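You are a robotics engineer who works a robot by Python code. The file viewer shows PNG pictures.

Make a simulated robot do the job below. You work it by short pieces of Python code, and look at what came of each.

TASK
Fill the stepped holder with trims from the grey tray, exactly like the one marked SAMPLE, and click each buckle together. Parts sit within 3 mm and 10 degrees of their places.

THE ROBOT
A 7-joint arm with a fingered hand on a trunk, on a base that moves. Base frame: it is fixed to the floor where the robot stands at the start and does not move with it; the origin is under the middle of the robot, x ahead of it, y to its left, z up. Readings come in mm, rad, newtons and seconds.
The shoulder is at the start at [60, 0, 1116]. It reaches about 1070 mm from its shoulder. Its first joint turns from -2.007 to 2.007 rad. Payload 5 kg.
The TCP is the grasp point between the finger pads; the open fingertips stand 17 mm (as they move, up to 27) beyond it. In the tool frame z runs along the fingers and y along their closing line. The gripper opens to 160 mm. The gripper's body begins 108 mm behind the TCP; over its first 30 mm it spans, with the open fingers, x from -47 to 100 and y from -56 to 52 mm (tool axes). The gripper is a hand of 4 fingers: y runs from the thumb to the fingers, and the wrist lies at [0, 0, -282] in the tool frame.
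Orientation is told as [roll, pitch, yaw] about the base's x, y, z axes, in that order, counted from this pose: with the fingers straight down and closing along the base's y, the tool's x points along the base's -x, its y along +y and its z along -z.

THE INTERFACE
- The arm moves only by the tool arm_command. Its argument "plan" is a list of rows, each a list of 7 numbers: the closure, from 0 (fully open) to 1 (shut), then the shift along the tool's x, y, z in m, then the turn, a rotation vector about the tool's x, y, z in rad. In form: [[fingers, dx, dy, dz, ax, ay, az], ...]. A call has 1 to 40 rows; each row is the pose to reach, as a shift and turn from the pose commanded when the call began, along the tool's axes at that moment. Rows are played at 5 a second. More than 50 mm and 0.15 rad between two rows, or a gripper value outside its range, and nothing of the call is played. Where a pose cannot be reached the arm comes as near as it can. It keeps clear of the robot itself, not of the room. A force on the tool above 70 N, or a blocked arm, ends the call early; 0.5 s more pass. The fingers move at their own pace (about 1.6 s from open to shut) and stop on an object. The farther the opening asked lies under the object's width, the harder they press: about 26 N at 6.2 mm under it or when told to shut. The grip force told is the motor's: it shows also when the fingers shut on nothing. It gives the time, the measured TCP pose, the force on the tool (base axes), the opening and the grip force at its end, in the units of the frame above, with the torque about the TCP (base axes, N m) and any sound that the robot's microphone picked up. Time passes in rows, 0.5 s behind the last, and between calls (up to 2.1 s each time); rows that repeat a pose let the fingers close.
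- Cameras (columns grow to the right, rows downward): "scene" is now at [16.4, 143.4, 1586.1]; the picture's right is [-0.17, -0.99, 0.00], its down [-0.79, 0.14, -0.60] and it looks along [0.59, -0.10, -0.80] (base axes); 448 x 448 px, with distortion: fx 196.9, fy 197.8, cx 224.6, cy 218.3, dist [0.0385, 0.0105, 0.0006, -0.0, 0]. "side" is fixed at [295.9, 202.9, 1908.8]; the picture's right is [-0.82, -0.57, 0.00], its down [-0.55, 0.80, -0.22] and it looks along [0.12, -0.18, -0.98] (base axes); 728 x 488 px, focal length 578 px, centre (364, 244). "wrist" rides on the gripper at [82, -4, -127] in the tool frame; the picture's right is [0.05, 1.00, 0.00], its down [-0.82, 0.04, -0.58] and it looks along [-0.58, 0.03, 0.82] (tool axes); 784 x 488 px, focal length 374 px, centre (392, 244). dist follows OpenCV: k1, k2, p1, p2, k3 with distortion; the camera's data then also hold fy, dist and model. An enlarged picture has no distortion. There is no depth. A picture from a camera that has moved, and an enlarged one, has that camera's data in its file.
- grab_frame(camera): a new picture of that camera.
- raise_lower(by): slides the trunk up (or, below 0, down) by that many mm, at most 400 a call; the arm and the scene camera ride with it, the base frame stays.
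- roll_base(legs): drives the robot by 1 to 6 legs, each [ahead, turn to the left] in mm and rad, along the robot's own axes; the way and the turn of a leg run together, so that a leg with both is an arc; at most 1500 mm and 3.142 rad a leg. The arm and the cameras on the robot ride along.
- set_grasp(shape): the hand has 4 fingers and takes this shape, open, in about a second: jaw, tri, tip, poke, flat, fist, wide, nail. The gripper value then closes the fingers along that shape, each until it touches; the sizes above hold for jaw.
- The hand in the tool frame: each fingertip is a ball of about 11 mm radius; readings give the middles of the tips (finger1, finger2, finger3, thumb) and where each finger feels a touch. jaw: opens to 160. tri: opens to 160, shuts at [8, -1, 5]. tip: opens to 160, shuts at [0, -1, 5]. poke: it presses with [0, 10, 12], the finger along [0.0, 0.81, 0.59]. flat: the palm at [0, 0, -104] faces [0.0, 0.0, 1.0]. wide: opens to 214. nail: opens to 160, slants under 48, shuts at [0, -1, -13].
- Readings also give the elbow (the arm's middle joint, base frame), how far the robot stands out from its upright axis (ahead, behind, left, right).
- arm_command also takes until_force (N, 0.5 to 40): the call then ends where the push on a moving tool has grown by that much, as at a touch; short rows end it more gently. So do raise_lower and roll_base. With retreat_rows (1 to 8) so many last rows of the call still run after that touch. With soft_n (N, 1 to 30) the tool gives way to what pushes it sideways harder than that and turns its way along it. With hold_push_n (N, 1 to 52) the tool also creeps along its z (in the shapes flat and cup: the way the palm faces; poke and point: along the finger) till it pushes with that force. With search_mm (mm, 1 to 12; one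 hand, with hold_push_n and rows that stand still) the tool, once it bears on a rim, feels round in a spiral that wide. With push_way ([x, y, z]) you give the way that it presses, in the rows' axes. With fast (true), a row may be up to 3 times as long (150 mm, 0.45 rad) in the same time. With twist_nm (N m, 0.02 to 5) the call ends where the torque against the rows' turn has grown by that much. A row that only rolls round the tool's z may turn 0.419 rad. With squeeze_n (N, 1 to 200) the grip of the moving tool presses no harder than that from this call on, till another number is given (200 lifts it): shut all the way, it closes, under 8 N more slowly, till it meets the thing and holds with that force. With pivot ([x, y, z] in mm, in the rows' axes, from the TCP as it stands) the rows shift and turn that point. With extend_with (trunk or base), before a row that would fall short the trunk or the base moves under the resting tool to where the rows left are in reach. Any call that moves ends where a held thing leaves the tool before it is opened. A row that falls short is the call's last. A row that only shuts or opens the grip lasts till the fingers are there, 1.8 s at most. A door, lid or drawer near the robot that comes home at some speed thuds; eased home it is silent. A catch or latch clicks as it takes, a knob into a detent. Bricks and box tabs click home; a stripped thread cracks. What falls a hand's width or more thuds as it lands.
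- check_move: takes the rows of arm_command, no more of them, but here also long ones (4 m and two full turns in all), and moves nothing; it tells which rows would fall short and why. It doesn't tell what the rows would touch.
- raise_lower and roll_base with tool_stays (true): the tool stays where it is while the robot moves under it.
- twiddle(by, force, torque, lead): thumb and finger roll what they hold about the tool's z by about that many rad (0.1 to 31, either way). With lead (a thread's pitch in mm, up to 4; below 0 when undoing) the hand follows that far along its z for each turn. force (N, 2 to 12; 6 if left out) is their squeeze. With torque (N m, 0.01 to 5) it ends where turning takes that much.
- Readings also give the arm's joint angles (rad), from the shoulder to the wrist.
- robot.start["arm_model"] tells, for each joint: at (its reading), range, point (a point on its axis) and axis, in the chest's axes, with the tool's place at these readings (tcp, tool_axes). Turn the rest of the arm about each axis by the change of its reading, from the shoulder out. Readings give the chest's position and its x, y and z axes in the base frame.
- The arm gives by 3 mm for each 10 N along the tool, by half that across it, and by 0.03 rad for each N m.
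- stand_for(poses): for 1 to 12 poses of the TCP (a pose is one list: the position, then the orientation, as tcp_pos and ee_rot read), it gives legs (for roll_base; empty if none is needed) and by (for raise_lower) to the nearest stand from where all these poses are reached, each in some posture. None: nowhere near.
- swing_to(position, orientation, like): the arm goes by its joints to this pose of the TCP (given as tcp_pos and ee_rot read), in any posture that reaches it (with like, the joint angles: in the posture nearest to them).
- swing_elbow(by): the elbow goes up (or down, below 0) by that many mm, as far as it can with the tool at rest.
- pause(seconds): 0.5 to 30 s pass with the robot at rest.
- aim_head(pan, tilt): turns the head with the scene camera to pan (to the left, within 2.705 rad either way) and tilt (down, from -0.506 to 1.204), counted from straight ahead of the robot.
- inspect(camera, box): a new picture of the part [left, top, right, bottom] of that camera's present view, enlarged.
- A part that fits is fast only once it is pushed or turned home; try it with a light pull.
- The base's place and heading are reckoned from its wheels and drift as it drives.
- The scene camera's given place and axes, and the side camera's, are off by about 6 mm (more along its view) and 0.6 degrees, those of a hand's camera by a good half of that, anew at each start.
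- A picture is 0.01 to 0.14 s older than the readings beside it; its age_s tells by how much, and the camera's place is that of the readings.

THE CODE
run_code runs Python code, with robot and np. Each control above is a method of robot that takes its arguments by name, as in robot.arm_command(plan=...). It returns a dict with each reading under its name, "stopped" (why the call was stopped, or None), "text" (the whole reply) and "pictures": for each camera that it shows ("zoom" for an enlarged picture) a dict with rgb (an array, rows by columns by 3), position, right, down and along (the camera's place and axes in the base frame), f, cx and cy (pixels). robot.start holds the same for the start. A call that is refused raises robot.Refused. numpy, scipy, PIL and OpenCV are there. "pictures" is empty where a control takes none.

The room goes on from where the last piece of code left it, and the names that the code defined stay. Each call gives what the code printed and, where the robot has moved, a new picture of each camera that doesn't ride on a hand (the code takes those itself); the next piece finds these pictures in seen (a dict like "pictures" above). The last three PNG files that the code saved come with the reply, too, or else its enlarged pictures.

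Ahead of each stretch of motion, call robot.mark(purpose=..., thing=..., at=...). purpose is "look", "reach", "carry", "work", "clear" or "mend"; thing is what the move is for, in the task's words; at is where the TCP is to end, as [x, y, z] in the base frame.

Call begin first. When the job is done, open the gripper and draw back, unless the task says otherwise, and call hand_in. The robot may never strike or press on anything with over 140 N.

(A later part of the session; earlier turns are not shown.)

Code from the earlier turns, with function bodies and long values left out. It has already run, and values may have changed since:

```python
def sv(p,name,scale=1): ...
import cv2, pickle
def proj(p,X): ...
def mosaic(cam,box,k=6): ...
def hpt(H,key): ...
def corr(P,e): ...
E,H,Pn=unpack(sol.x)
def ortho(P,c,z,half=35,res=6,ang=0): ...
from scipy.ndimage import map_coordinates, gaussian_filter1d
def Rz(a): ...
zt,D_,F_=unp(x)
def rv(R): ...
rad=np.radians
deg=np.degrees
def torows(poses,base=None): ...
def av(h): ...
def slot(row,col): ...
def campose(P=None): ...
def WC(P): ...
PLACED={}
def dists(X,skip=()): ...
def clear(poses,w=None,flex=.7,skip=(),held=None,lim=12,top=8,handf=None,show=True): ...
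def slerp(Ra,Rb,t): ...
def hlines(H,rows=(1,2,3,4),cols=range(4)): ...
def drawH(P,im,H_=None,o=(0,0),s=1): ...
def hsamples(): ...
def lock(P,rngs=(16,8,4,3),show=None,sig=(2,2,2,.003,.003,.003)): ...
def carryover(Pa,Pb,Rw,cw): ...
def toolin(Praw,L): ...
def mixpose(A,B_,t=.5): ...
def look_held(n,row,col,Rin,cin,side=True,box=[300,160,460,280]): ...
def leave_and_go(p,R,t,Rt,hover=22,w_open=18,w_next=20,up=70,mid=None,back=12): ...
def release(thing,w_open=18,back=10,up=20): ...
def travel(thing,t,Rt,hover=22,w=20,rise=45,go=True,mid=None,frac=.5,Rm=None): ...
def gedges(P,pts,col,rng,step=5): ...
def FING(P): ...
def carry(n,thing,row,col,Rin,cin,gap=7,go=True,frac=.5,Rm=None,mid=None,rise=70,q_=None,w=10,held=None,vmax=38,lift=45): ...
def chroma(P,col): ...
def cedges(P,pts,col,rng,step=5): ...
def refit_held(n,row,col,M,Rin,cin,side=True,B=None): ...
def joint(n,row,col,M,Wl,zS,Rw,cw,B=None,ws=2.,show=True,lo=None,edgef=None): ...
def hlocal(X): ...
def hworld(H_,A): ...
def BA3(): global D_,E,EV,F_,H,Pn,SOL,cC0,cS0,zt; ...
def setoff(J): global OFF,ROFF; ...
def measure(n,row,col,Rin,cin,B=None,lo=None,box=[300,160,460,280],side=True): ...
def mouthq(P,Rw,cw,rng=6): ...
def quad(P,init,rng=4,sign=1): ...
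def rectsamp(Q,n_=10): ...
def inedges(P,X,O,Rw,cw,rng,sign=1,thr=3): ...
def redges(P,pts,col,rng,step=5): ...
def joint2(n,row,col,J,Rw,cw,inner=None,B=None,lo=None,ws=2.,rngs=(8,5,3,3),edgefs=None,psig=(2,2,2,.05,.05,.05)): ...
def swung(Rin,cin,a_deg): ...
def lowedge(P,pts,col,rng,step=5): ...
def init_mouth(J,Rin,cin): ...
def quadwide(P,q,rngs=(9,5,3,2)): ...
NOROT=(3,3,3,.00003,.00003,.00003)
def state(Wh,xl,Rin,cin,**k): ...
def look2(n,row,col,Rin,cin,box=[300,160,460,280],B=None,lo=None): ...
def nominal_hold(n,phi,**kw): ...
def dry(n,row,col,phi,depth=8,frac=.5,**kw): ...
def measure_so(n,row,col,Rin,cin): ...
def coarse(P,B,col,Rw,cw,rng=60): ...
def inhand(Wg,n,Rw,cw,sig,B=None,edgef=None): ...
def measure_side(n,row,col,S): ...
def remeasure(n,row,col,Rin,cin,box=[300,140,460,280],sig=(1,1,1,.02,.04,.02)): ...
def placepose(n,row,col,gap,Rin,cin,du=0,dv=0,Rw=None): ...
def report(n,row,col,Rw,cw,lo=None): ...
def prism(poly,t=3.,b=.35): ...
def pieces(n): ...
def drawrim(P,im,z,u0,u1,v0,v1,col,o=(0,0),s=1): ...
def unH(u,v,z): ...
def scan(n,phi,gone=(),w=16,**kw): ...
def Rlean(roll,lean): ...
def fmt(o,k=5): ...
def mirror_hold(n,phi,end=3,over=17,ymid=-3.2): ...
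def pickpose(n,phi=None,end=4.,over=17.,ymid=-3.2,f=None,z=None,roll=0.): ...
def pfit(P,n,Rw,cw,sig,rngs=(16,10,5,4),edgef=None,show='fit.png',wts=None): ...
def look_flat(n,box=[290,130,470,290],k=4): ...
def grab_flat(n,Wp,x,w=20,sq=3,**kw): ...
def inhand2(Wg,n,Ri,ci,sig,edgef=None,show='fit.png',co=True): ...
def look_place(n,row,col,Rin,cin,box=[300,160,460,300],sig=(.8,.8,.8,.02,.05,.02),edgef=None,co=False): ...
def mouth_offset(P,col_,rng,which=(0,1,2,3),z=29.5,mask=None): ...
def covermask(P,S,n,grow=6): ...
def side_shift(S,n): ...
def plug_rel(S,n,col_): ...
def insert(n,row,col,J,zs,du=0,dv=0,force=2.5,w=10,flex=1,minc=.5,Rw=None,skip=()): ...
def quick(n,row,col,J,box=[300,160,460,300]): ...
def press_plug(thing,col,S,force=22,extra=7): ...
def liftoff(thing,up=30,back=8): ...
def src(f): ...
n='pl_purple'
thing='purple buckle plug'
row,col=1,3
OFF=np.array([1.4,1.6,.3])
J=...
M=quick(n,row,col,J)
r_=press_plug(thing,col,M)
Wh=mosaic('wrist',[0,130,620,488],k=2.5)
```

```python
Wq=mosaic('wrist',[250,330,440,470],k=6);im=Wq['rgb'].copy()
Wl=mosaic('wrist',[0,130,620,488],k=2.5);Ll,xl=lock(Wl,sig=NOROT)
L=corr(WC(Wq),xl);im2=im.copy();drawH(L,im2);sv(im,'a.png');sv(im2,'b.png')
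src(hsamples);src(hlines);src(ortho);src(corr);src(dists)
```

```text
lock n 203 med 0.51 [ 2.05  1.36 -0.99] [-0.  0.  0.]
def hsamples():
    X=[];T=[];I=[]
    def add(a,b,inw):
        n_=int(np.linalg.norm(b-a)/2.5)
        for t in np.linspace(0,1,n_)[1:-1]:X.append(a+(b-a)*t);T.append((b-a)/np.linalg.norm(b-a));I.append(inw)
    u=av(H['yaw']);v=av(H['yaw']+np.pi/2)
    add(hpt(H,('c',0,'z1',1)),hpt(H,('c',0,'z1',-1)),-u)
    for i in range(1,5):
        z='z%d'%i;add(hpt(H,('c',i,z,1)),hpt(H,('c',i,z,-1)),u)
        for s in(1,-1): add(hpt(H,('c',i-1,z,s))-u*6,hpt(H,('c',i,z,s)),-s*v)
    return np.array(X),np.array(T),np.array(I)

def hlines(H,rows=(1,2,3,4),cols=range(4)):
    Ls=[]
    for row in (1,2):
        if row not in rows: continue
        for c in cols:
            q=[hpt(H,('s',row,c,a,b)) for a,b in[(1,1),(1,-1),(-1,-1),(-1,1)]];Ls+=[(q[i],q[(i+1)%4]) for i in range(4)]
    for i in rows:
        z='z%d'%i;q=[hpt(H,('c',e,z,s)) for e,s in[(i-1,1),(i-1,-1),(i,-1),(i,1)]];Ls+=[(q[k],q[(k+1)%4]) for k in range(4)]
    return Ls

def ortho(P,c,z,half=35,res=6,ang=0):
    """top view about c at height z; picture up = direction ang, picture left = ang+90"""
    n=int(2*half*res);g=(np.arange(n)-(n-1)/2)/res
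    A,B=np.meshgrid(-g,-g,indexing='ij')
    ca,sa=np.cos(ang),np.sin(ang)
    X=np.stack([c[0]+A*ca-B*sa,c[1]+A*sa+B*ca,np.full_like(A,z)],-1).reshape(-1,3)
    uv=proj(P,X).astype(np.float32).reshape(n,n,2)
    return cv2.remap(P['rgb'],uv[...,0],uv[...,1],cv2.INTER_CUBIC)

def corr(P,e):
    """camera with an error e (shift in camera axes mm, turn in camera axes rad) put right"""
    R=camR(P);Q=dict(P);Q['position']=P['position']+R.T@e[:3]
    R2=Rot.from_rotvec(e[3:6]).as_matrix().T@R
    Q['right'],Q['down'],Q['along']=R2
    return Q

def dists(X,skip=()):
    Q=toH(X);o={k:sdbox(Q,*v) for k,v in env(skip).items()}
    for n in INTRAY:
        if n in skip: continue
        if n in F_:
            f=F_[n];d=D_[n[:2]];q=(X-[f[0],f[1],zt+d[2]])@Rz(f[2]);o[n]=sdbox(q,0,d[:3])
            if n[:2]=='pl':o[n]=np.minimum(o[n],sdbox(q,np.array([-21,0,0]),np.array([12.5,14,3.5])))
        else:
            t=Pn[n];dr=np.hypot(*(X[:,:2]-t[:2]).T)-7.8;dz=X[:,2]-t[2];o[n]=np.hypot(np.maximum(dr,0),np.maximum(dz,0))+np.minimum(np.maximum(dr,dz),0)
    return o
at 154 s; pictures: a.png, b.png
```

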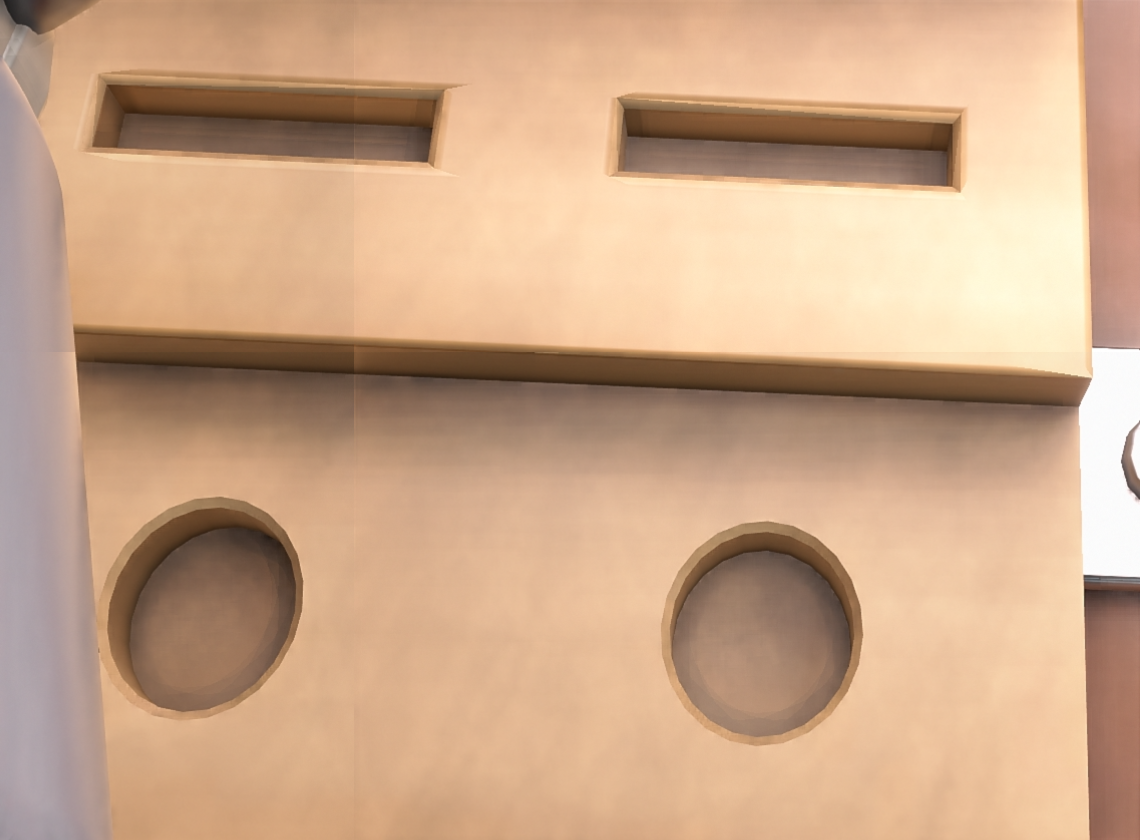

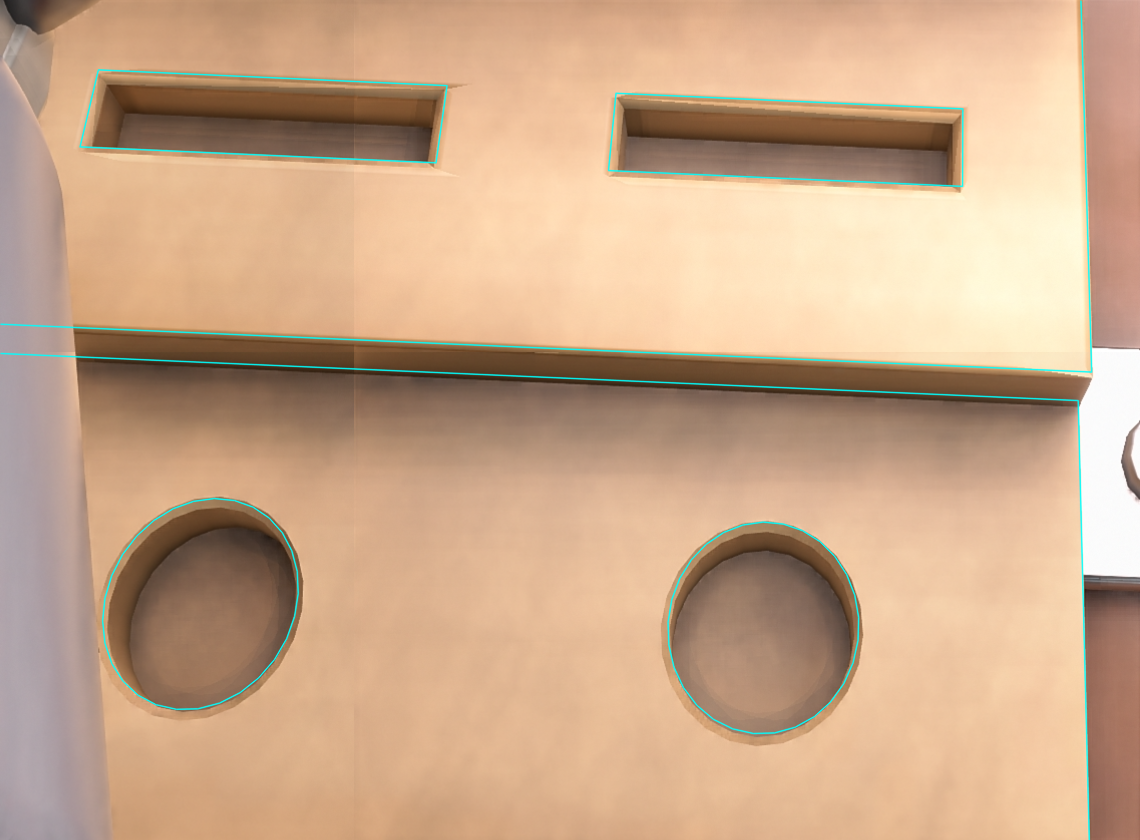

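```python
from scipy.optimize import minimize
from scipy.ndimage import gaussian_filter
def gradmaps(P,s=1.):
    k='_g%g'%s
    if k not in P:
        g=np.log(P['rgb'].astype(np.float32)+20);P[k]=(gaussian_filter(g,(s,s,0),order=(0,1,0)),gaussian_filter(g,(s,s,0),order=(1,0,0)))
    return P[k]
def escore(P,G,X,T,cap=.05):
    p=proj(P,X);d=proj(P,X+T*.1)-p;d/=np.linalg.norm(d,axis=1)[:,None];s=0
    for c in range(3):
        gx=map_coordinates(G[0][...,c],p.T[::-1],order=1,mode='constant');gy=map_coordinates(G[1][...,c],p.T[::-1],order=1,mode='constant');s=s+(gx*d[:,1]-gy*d[:,0])**2
    return np.tanh(np.sqrt(s)/cap)
def circ(c,r,n_=72):
    a=np.linspace(0,2*np.pi,n_,endpoint=False);return c+r*np.c_[np.cos(a),np.sin(a),0*a],np.c_[-np.sin(a),np.cos(a),0*a]
def rect(c,a,b,step=.8):
    u=av(H['yaw']);v=av(H['yaw']+np.pi/2);X=[];T=[]
    for s in(1,-1):
        for t in np.arange(-b+1,b-.9,step*2):X.append(c+s*a*u+t*v);T.append(v)
        for t in np.arange(-a+.7,a-.6,step/2):X.append(c+s*b*v+t*u);T.append(u)
    return np.array(X),np.array(T)
u_=av(H['yaw']);v_=av(H['yaw']+np.pi/2)
G=gradmaps(Wq,1.2)
for c in(3,2):
    c0=hpt(H,('h',c))
    f=lambda x:-(escore(L,G,*circ(c0+u_*x[0]+v_*x[1],x[2])).mean()+escore(L,G,*circ(c0+u_*x[0]+v_*x[1]-[0,0,x[2]-x[3]],x[3])).mean())
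    s=minimize(f,[-.45,.15,9.2,8.3],method='Nelder-Mead',options=dict(initial_simplex=np.array([-.45,.15,9.2,8.3])+np.vstack([np.zeros(4),np.eye(4)*.1])));print('hole',c,s.x.round(2),s.fun)
    c0=slot(2,c)
    f=lambda x:-(escore(L,G,*rect(c0+u_*x[0]+v_*x[1],x[2]+x[4],x[3]+x[4])).mean()+escore(L,G,*rect(c0+u_*x[0]+v_*x[1]-[0,0,x[4]],x[2],x[3])).mean())
    x0=np.array([-.3,.1,3.3,16.8,.9]);s=minimize(f,x0,method='Nelder-Mead',options=dict(initial_simplex=x0+np.vstack([np.zeros(5),np.eye(5)*.1])));print('slot',c,s.x.round(2),s.fun)
print(slot(2,3),hpt(H,('h',3)))
o=[ortho(L,slot(2,3),H['z2'],half=22,res=20,ang=H['yaw'])[290:590],ortho(L,hpt(H,('h',3)),H['z3'],half=22,res=20,ang=H['yaw'])[200:680]]
for a in o:
    cv2.line(a,(440,0),(440,a.shape[0]),(0,255,255),1);cv2.line(a,(0,a.shape[0]//2),(880,a.shape[0]//2),(0,255,255),1)
sv(np.vstack(o),'a.png')
```

```text
hole 3 [-0.45  0.1   9.28  8.48] -1.9589538046331405
slot 3 [-0.23  0.19  3.43 16.61  0.88] -1.8673189939892862
hole 2 [-0.35 -0.04  9.28  8.48] -1.9089261724260806
slot 2 [-0.17  0.15  3.4  16.53  0.89] -1.839532849052259
[562.837 205.374 896.796] [520.997 207.963 886.202]
at 154 s; pictures: a.png
```

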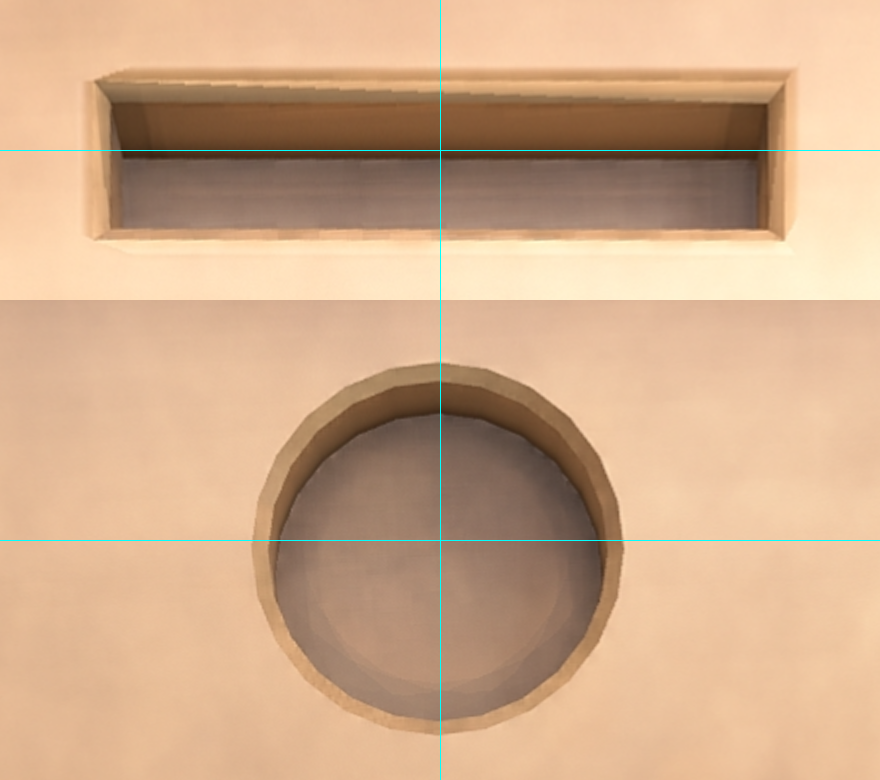

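```python
F_['sl_purple'][2]-=np.pi if F_['sl_purple'][2]>0 else 0
def fine(Wl,xl,col,row=3):
    """true middle of the barrel hole in the locked frame"""
    L=corr(WC(Wl),xl);G=gradmaps(Wl,.8);c0=hpt(H,('h',col))
    f=lambda x:-(escore(L,G,*circ(c0+u_*x[0]+v_*x[1],9.28),cap=.08).mean()+escore(L,G,*circ(c0+u_*x[0]+v_*x[1]-[0,0,.8],8.48),cap=.08).mean())
    g=np.arange(-1.8,1.81,.15);S=np.array([[f((a-.4,b)) for b in g] for a in g]);i,j=np.unravel_index(S.argmin(),S.shape);x0=np.array([g[i]-.4,g[j]])
    s=minimize(f,x0,method='Nelder-Mead',options=dict(initial_simplex=x0+np.vstack([np.zeros(2),np.eye(2)*.1])));return s.x,-s.fun
print(fine(Wl,xl,3),fine(Wl,xl,2),fine(Wl,xl,0))
def dry2(n,col,phi,Rw,depth=4,flex=.8,w=16,**kw):
    p,R=campose();t,Rt,Ri,ci=nominal_hold(n,rad(phi),**kw);q,Q=placepose(n,2,col,-depth,Ri,ci,Rw=Rw)
    m=(p+t)/2+[-10,0,0];m[2]=max(p[2],t[2]+60)+32;m2=(t+q)/2+[-15,0,0];m2[2]=q[2]+70
    ps=[(p+[0,0,18],R,.9),(m,slerp(R,Rt,.5),.9),(t+[0,0,57],Rt,.9),(t,Rt,.9),(t+[0,0,45],Rt,.9),(m2,slerp(Rt,Q,.5),.9),(q+[0,0,34],Q,.9),(q,Q,.9)]
    print(n,phi,kw,robot.check_move(plan=torows(ps,(p,R)))['text'].split('fingertips at')[0].strip()[:300])
    clear([(t,Rt,1)],w=w,flex=.5,skip=(n,),top=6);clear([(q,Q,1)],w=8,flex=flex,skip=(n,),top=5)
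for ph in(22,25):
    dry2('sl_green',0,ph,Rlean(3,5),over=17,end=2.8,roll=2)
    dry2('sl_orange',1,ph,Rlean(3,5),over=17,end=2.8,roll=2)
    dry2('sl_white',2,ph,Rlean(0,0),over=17,end=2.8)
    dry2('sl_purple',3,ph+3,Rlean(0,0),over=17,end=2.8)
```

```text
(array([-0.391,  0.179]), np.float64(1.9180236943229003)) (array([-0.304,  0.042]), np.float64(1.8457170722168506)) (array([-0.111, -0.327]), np.float64(1.7950803394978072))
sl_green 22 {'over': 17, 'end': 2.8, 'roll': 2} every row is in reach
  clear: nails/trayfloor 1.2@0, idle+/rim_b 1.8@0, thumb/trayfloor 4.9@0, nails/table 5.0@0, finger/trayfloor 6.5@0, thumb/table 8.7@0
  clear: idle-/step3 0.3@0, nails/step2 2.6@0, thumb/step2 3.3@0, finger/step2 6.1@0, idle-/step2 8.2@0
sl_orange 22 {'over': 17, 'end': 2.8, 'roll': 2} every row is in reach
  clear: nails/trayfloor 1.2@0, idle+/rim_l 2.2@0, thumb/trayfloor 4.9@0, nails/table 5.0@0, finger/sl_white 6.1@0, thumb/bar_orange 6.3@0
  clear: idle-/step3 0.3@0, nails/step2 2.6@0, thumb/step2 3.3@0, finger/step2 6.1@0, idle-/step2 8.2@0
sl_white 22 {'over': 17, 'end': 2.8} every row is in reach
  clear: thumb/rim_b -1.3@0, nails/trayfloor 1.6@0, finger/bar_orange 4.5@0, nails/rim_b 4.7@0, nails/table 5.4@0, thumb/trayfloor 5.5@0
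  clear: idle-/rim_l 2.3@0, thumb/step2 2.8@0, nails/step2 2.9@0, finger/step2 4.0@0, idle-/step3 7.9@0
sl_purple 25 {'over': 17, 'end': 2.8} every row is in reach
  clear: nails/trayfloor 1.6@0, nails/table 5.5@0, thumb/trayfloor 5.6@0, finger/trayfloor 5.8@0, idle+/trayfloor 6.0@0, thumb/table 9.4@0
  clear: nails/step2 2.2@0, thumb/step2 2.6@0, finger/step2 3.7@0
sl_green 25 {'over': 17, 'end': 2.8, 'roll': 2} every row is in reach
  clear: idle+/rim_b 0.2@0, nails/trayfloor 1.2@0, thumb/trayfloor 4.9@0, nails/table 5.1@0, finger/trayfloor 6.6@0, idle+/sl_orange 7.9@0
  clear: idle-/step3 1.3@0, nails/step2 2.0@0, thumb/step2 3.1@0, finger/step2 5.8@0, idle-/step2 9.5@0
sl_orange 25 {'over': 17, 'end': 2.8, 'roll': 2} every row is in reach
  clear: idle+/rim_l 0.6@0, nails/trayfloor 1.2@0, thumb/trayfloor 4.9@0, nails/table 5.1@0, thumb/bar_orange 5.9@0, finger/sl_white 6.3@0
  clear: idle-/step3 1.3@0, nails/step2 2.0@0, thumb/step2 3.1@0, finger/step2 5.8@0, idle-/step2 9.5@0
sl_white 25 {'over': 17, 'end': 2.8} every row is in reach
  clear: thumb/rim_b -1.2@0, nails/trayfloor 1.6@0, finger/bar_orange 4.0@0, nails/rim_b 4.9@0, nails/table 5.5@0, thumb/trayfloor 5.6@0
  clear: nails/step2 2.2@0, thumb/step2 2.6@0, idle-/rim_l 3.2@0, finger/step2 3.7@0, idle-/step3 10.0@0
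sl_purple 28 {'over': 17, 'end': 2.8} every row is in reach
  clear: nails/trayfloor 1.7@0, idle+/trayfloor 4.4@0, nails/table 5.6@0, thumb/trayfloor 5.7@0, finger/trayfloor 6.0@0, idle+/table 8.2@0
  clear: nails/step2 1.5@0, thumb/step2 2.4@0, finger/step2 3.4@0
at 154 s; pictures: scene, side
```

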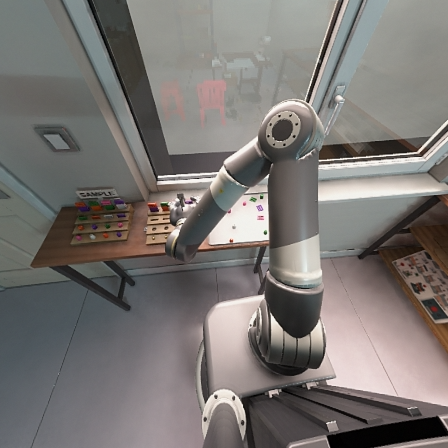

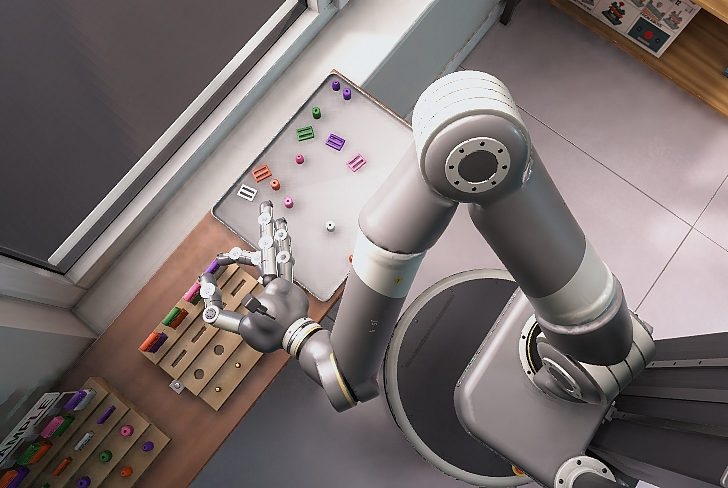

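```python
_sv=dict(PLACED);PLACED.update(sl_purple=(2,3),sl_white=(2,2),sl_orange=(2,1))
dry2('sl_green',0,22,Rlean(4,7),over=17,end=2.8,roll=2)
dry2('sl_orange',1,22,Rlean(4,7),over=17,end=2.8,roll=2)
PLACED.clear();PLACED.update(_sv)
n='sl_purple';thing='purple slider';row,col=2,3;KW=dict(phi=rad(25),over=17.,end=2.8)
t,Rt=pickpose(n,**KW)
r_=travel(thing,t,Rt,w=17)
if r_: Wp,x=look_flat(n,k=6)
```

```text
sl_green 22 {'over': 17, 'end': 2.8, 'roll': 2} every row is in reach
  clear: nails/trayfloor 1.2@0, idle+/rim_b 1.8@0, thumb/trayfloor 4.9@0, nails/table 5.0@0, finger/trayfloor 6.5@0, thumb/table 8.7@0
  clear: nails/step2 2.5@0, thumb/step2 3.5@0, idle-/step3 3.7@0, finger/step2 6.8@0, idle-/step2 8.7@0
sl_orange 22 {'over': 17, 'end': 2.8, 'roll': 2} every row is in reach
  clear: nails/trayfloor 1.2@0, idle+/rim_l 2.2@0, thumb/trayfloor 4.9@0, nails/table 5.0@0, finger/sl_white 6.1@0, thumb/bar_orange 6.3@0
  clear: nails/step2 2.5@0, thumb/step2 3.5@0, idle-/step3 3.7@0, finger/step2 6.8@0, idle-/step2 8.7@0
  clear: > 12
   19 every row is in reach
time_s: 158.2 | tcp_pos: [587.2, -133.8, 907.9] | ee_rot: [0.0, -0.439, 1.702] | wrist_force: [0.0, 0.3, 0.1] | ft_torque: [-0.02, 0.02, -0.01] | width: 17.3 | grip_force: 0.2 | fingertips: [[29.7, 125.2, -14.9], [0.1, 19.3, 6.2], [-30.7, 124.2, -15.6], [0.1, -21.2, 4.1]] | joint angles: [1.23, 1.292, 1.41, 1.597, 2.77, -1.607, 0.581] | joints allow a turn about the tool's z of: [2.443, -3.142]
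   rows 19 miss [ 1.02 -0.43 -0.65] [ 0.15  0.02 -0.05] stopped None
pfit n [238] med 0.17 shift [-1.29 -0.03 -1.09] [ 0.01  0.36 -0.08]
  from map [-0.01  0.67] -0.08 z -1.09
at 158 s; pictures: scene, side, a.png
```

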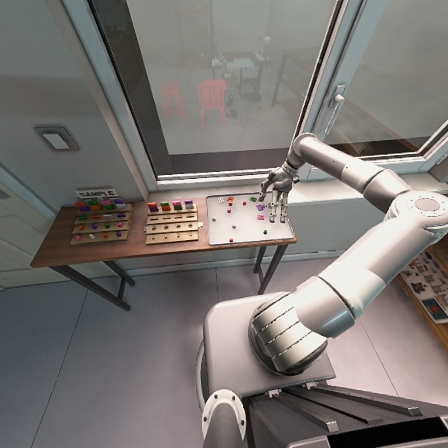

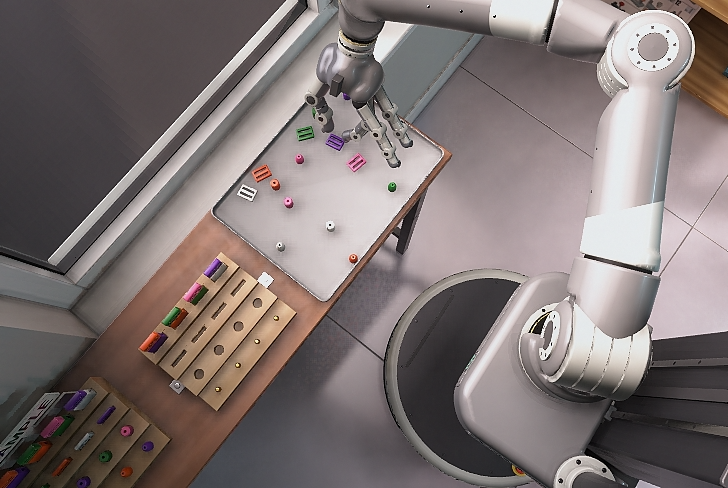

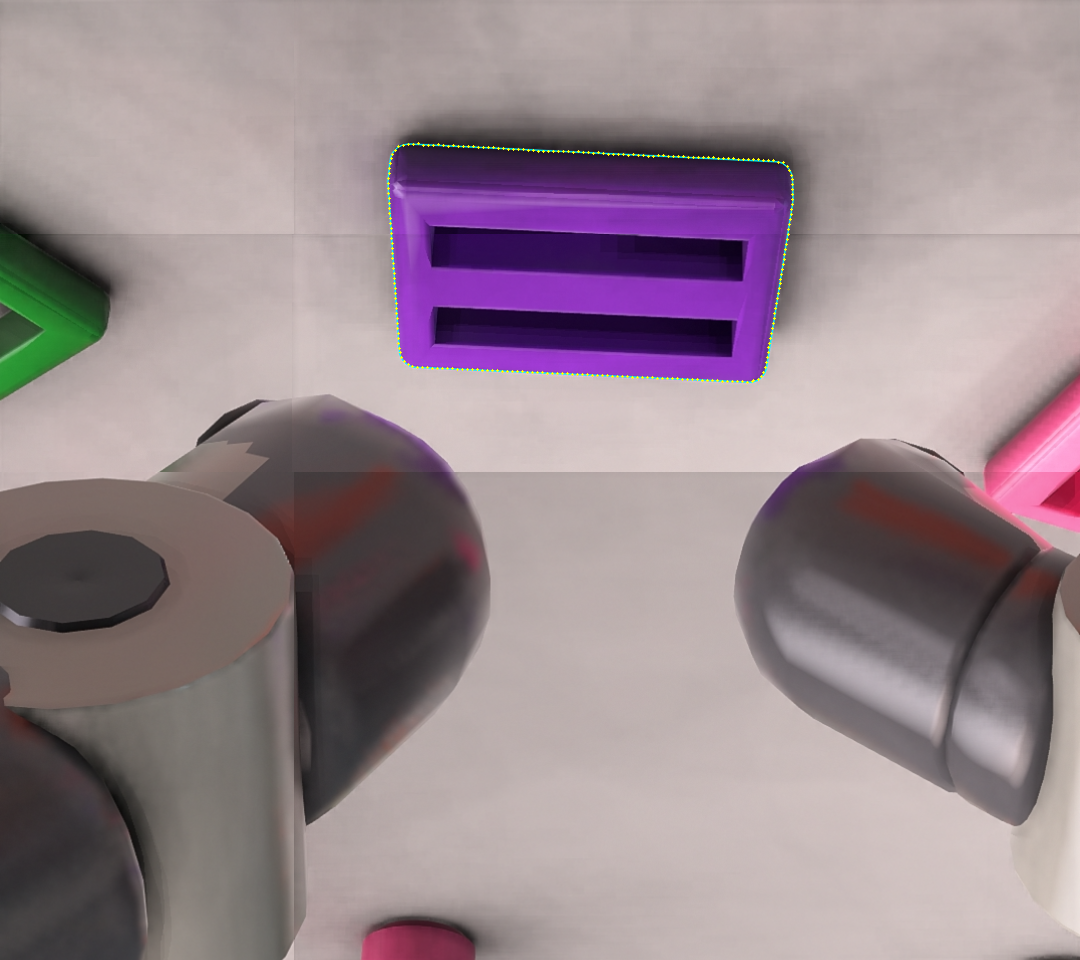

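```python
Rin,cin,Wg,ok=grab_flat(n,Wp,x,w=17,sq=2.2,**KW)
```

```text
time_s: 160.5 | tcp_pos: [586.9, -132.0, 886.7] | ee_rot: [0.0, -0.434, 1.702] | wrist_force: [-0.5, 0.5, 0.2] | mean force: [-0.07, 0.04, -0.12] | ft_torque: [0.01, 0.03, -0.01] | width: 7.5 | grip_force: 2.4 | fingertips: [[29.6, 119.8, -11.5], [0.2, 15.1, 7.0], [-30.0, 119.0, -9.6], [0.2, -16.7, 3.8]] | touch: [-, [4.2, 13.0, 18.4], -, [4.3, -18.9, 17.9]] | joint angles: [1.227, 1.314, 1.388, 1.613, 2.726, -1.566, 0.569] | joints allow a turn about the tool's z of: [2.618, -2.967]
   rows 7 miss [0.74 0.7  1.25] [-0.13 -0.02  0.02] stopped None
  coarse [  0 -15] pfit n [124] med 1.08 shift [ 0.25 -0.36  0.3 ] [-0.03  2.54  2.  ]
  in hand off plan (a,w,n) [ 0.82 -0.31 -0.7 ] [-0.03  2.54  2.  ]
  held
at 160 s; pictures: scene, side, g.png
```

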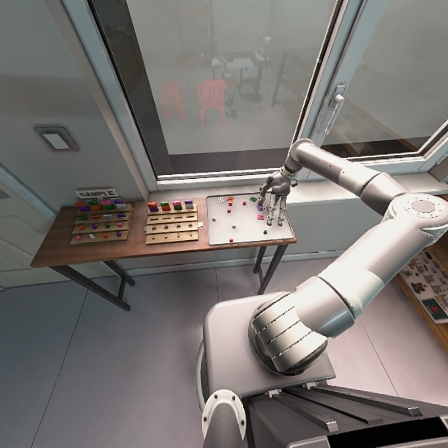

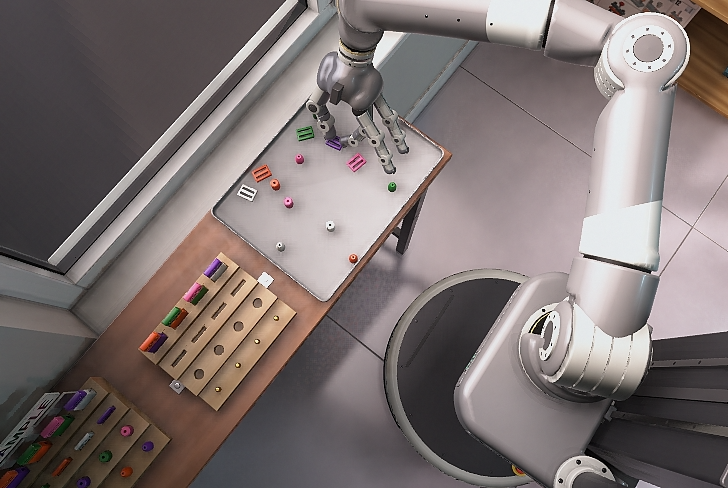

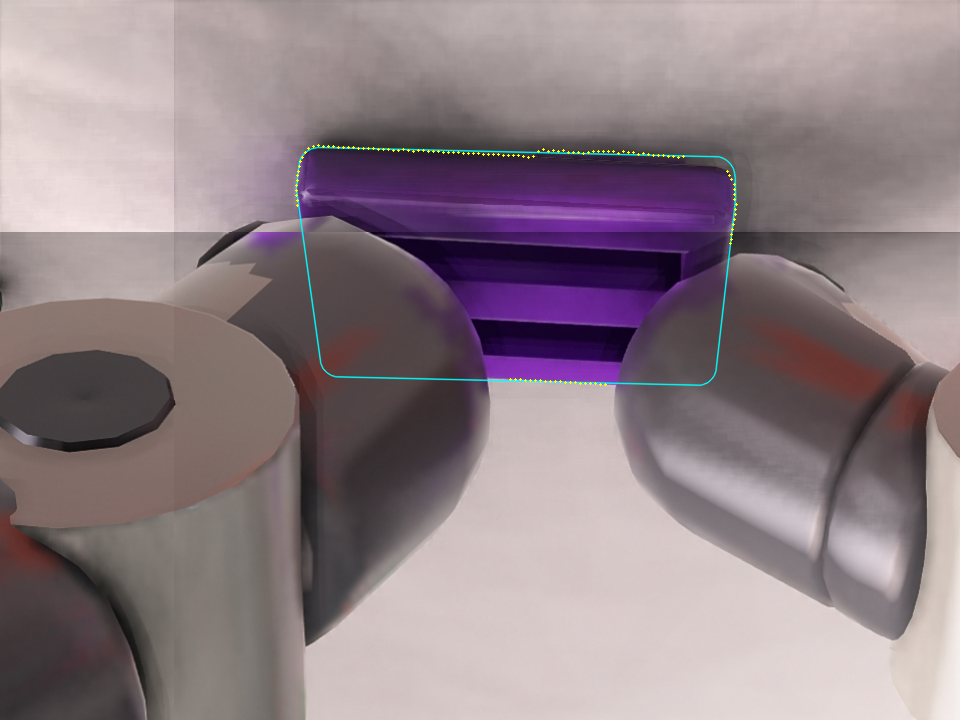

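```python
t,Rt=pickpose(n,f=x[:3],z=x[3],**KW);Ri,ci=Rt.T@Rz(x[2]),(np.r_[x[:2],x[3]+2.5]-t)@Rt
Rin,cin=inhand2(Wg,n,Ri,ci,(1.5,1.5,1.,.006,.01,.03),edgef=gedges,show='g.png');print(((cin-ci)@Ri).round(2),deg(rv(Ri.T@Rin)).round(2))
if np.abs(deg(rv(Ri.T@Rin))).max()>1.5: Rin,cin=Ri,ci
r_=carry(n,thing,row,col,Rin,cin,gap=6,rise=85)
if r_: J=look_place(n,row,col,Rin,cin);print('hole',fine(J['Wl'],J['xl'],col),'side',side_shift(J,n))
```

```text
coarse [  0 -15] pfit n [113] med 0.73 shift [ 0.03 -0.27  0.18] [-0.    2.17  1.5 ]
[ 0.6  -0.22 -0.83] [-0.    2.17  1.5 ]
  clear: > 12
   21 every row is in reach
time_s: 165.2 | tcp_pos: [544.7, 205.0, 924.1] | ee_rot: [-0.016, 1.136, 3.064] | wrist_force: [0.1, -0.5, 0.3] | ft_torque: [-0.01, -0.01, 0.02] | width: 7.5 | grip_force: 2.3 | fingertips: [[30.2, 113.9, -6.4], [0.2, 15.1, 7.0], [-30.0, 114.6, -6.7], [0.2, -16.7, 3.8]] | touch: [-, [2.6, 13.3, 17.4], -, [1.8, -19.6, 19.1]] | joint angles: [0.176, 0.892, 0.972, 2.485, 1.351, -1.89, 1.604] | joints allow a turn about the tool's z of: [1.396, -4.712]
   rows 21 miss [1.41 0.43 0.34] [ 0.38 -0.11 -0.07] stopped None
lock n 255 med 0.64 [1.11 1.61 0.03] [-0. -0.  0.]
pfit n [134] med 0.05 shift [ 0.85 -0.02 -0.82] [-0.72 -0.04 -0.08]
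foot off slot (u,v,z) [ 1.29 -0.73  6.99] tilt about u,v,z [ 0.47 -0.27 -0.72]
hole (array([-0.336, -0.054]), np.float64(1.8739666595478286)) side [0.325 0.346]
at 165 s; pictures: scene, side, lock.png, fit.png, side.png
```

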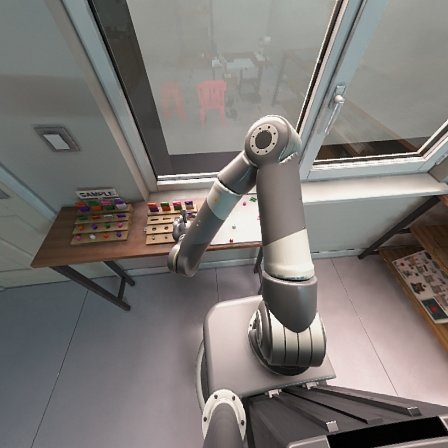

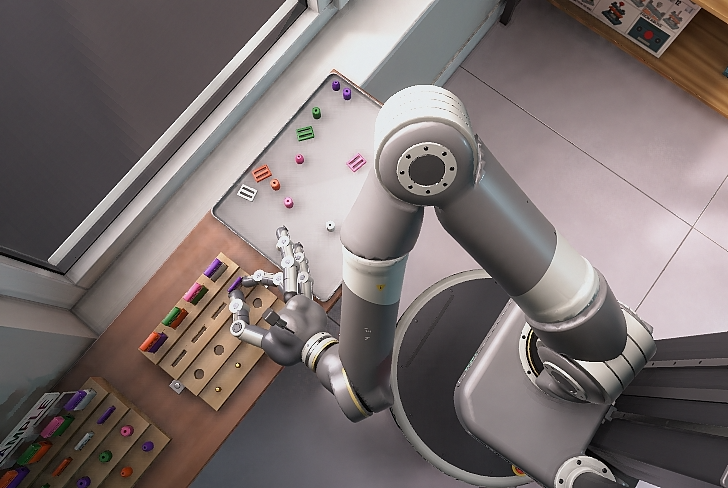

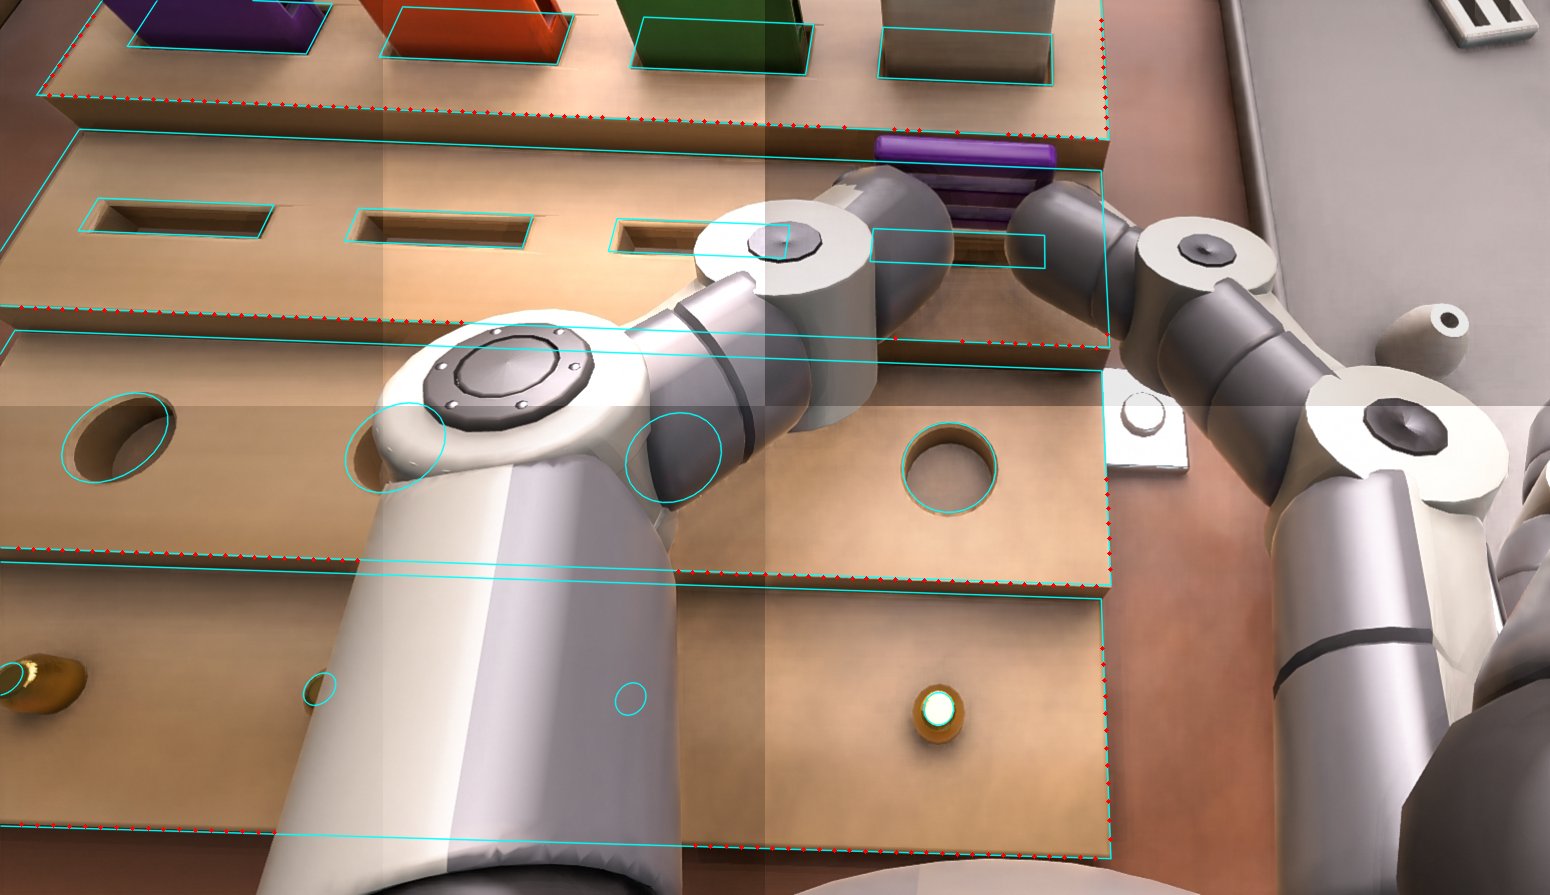

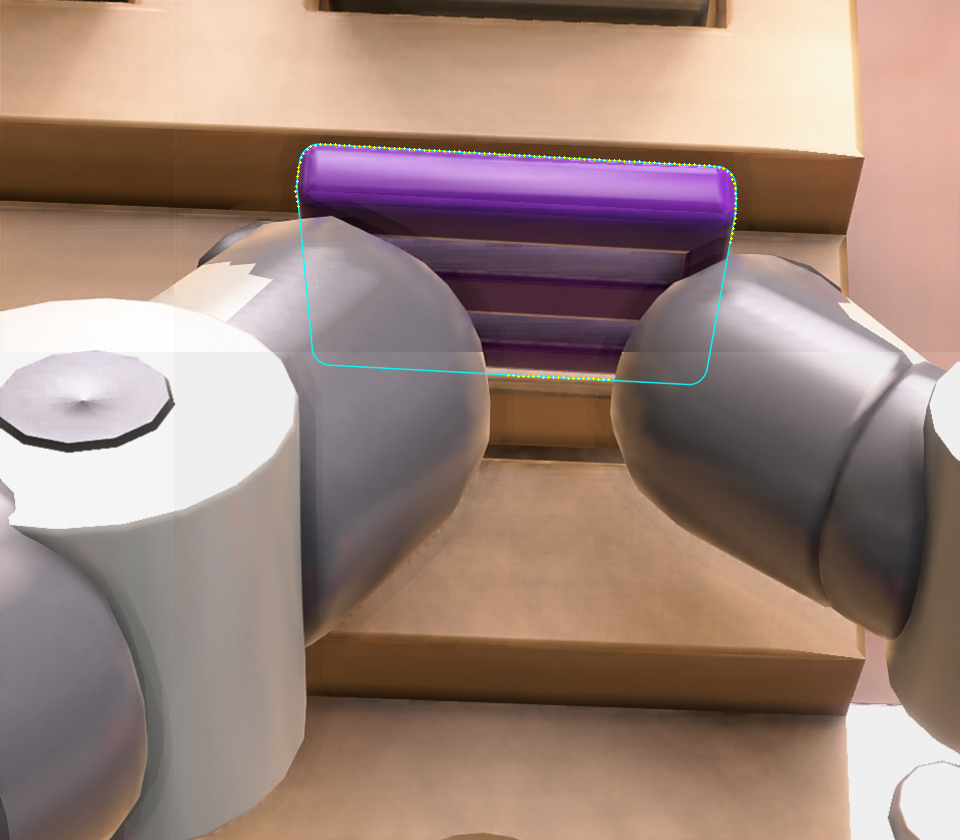

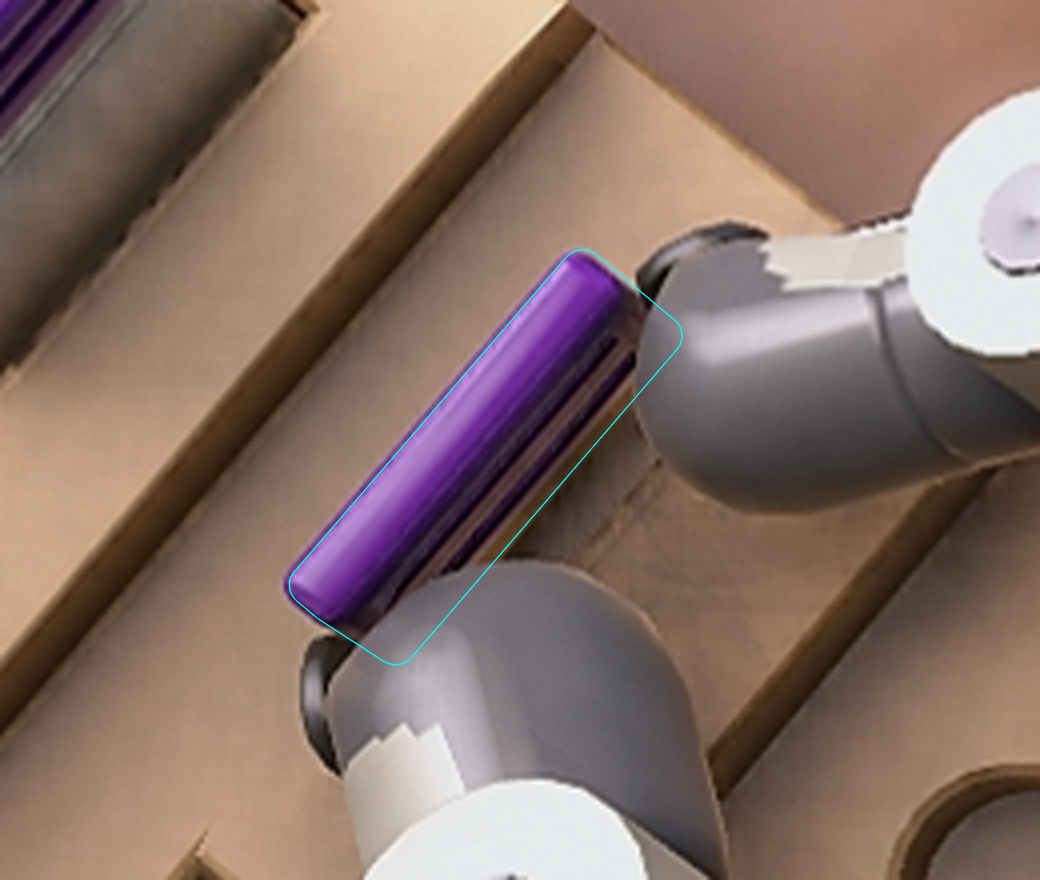

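```python
robot.mark(purpose='carry',thing=thing,at=list(map(float,J['pL']+OFF-[0,0,11])))
r_=insert(n,row,col,J,[4.5,2.5,1.2],du=.1,dv=-.1,w=8,flex=.8)
M=quick(n,row,col,J);print('hole',fine(M['Wl'],M['xl'],col))
```

```text
clear: nails/step2 6.6@2, thumb/step2 6.9@2, finger/step2 8.1@2
time_s: 166.2 | tcp_pos: [544.0, 206.6, 918.4] | ee_rot: [0.021, 1.129, 3.114] | wrist_force: [0.7, 0.7, 0.0] | ft_torque: [0.0, -0.02, 0.01] | width: 7.5 | grip_force: 2.2 | fingertips: [[30.2, 113.9, -6.4], [0.2, 15.1, 7.0], [-30.0, 114.6, -6.7], [0.2, -16.7, 3.8]] | touch: [-, [1.7, 13.2, 18.4], -, [2.3, -18.7, 18.9]] | joint angles: [0.171, 0.901, 0.963, 2.485, 1.339, -1.883, 1.585] | joints allow a turn about the tool's z of: [1.571, -4.712]
   rows 3 miss [1.52 3.5  0.14] [-0.42  0.29  0.15] stopped None
lock n 252 med 0.76 [ 0.59  0.14 -0.3 ] [-0. -0.  0.]
foot off slot (u,v,z) [-0.45  0.74  1.07] tilt about u,v,z [-0.51  0.37  0.15]
hole (array([-0.259,  0.023]), np.float64(1.862570616062738))
at 166 s; pictures: scene, side, a.png
```

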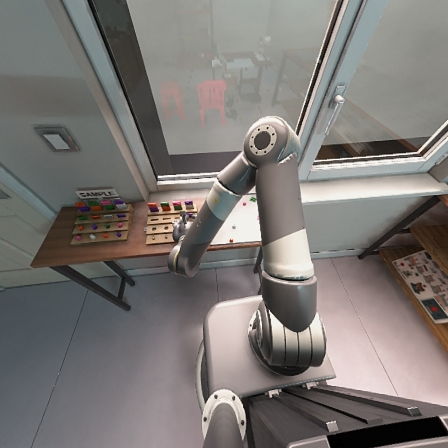

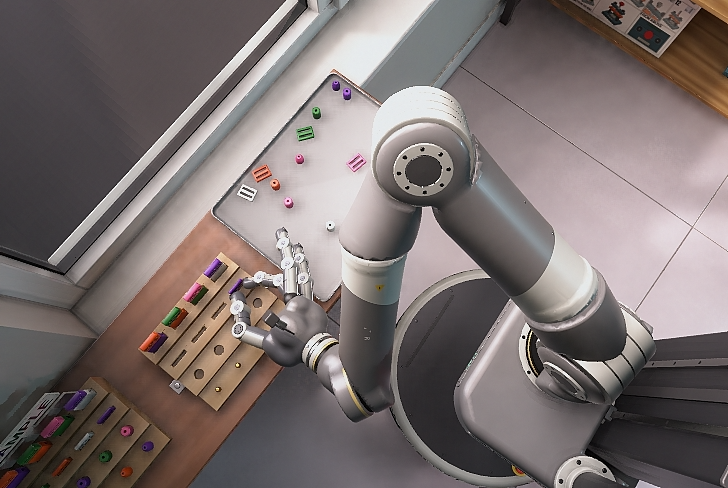

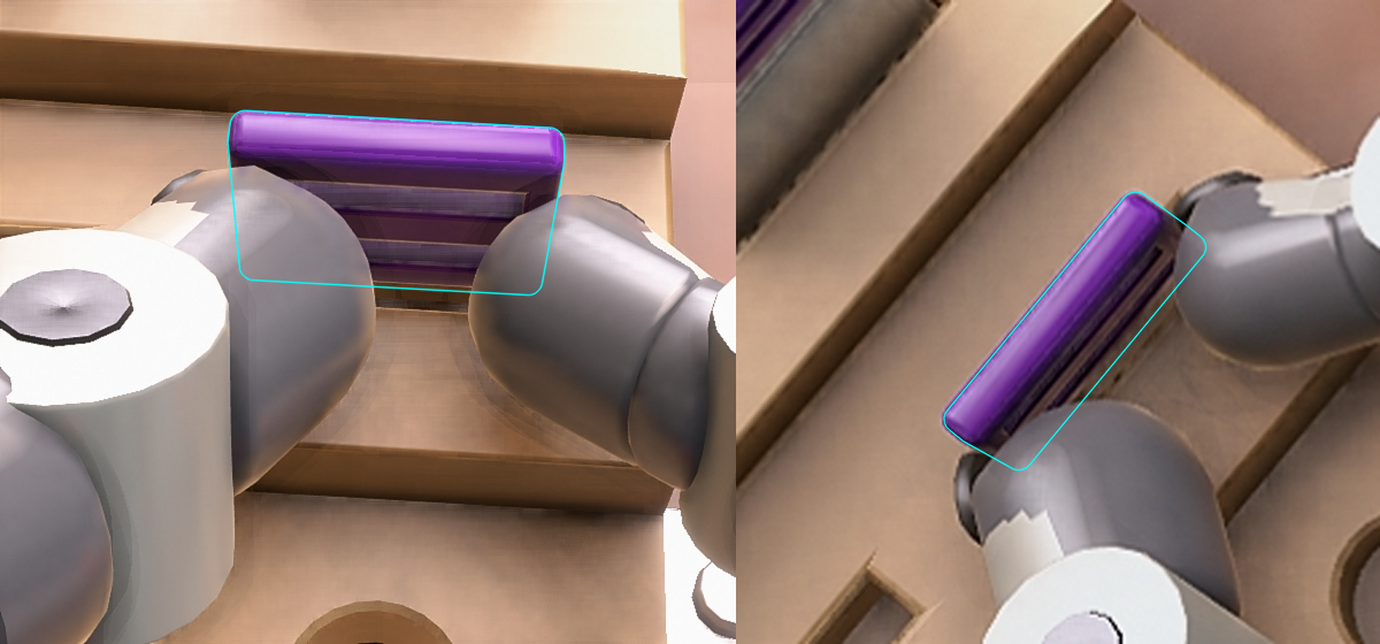

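```python
r_=insert(n,row,col,M,[-.3,-2,-3.2,-4.2],du=-.4,dv=.4,w=8,flex=.8,Rw=M['Rw'])
M=quick(n,row,col,J);print('hole',fine(M['Wl'],M['xl'],col))
```

```text
clear: nails/step2 1.2@3, thumb/step2 1.5@3, finger/step2 2.9@3
time_s: 167.3 | tcp_pos: [542.1, 205.9, 912.3] | ee_rot: [0.021, 1.129, 3.114] | wrist_force: [-0.7, 0.2, -0.5] | ft_torque: [0.01, -0.01, 0.0] | width: 7.5 | grip_force: 2.3 | fingertips: [[30.2, 113.9, -6.4], [0.2, 15.1, 7.0], [-30.0, 114.6, -6.7], [0.2, -16.7, 3.8]] | touch: [-, [3.4, 13.4, 17.4], -, [2.3, -18.7, 19.4]] | joint angles: [0.162, 0.911, 0.949, 2.482, 1.333, -1.89, 1.595] | joints allow a turn about the tool's z of: [1.571, -4.712]
   rows 4 miss [-0.06  2.15 -0.72] [ 0.07 -0.11  0.  ] stopped None
lock n 245 med 0.46 [1.31 0.64 0.2 ] [-0.  0.  0.]
foot off slot (u,v,z) [-0.23  0.39 -3.73] tilt about u,v,z [-0.46  0.36  0.08]
hole (array([-0.306, -0.065]), np.float64(1.8675296970092465))
at 167 s; pictures: scene, side, a.png
```

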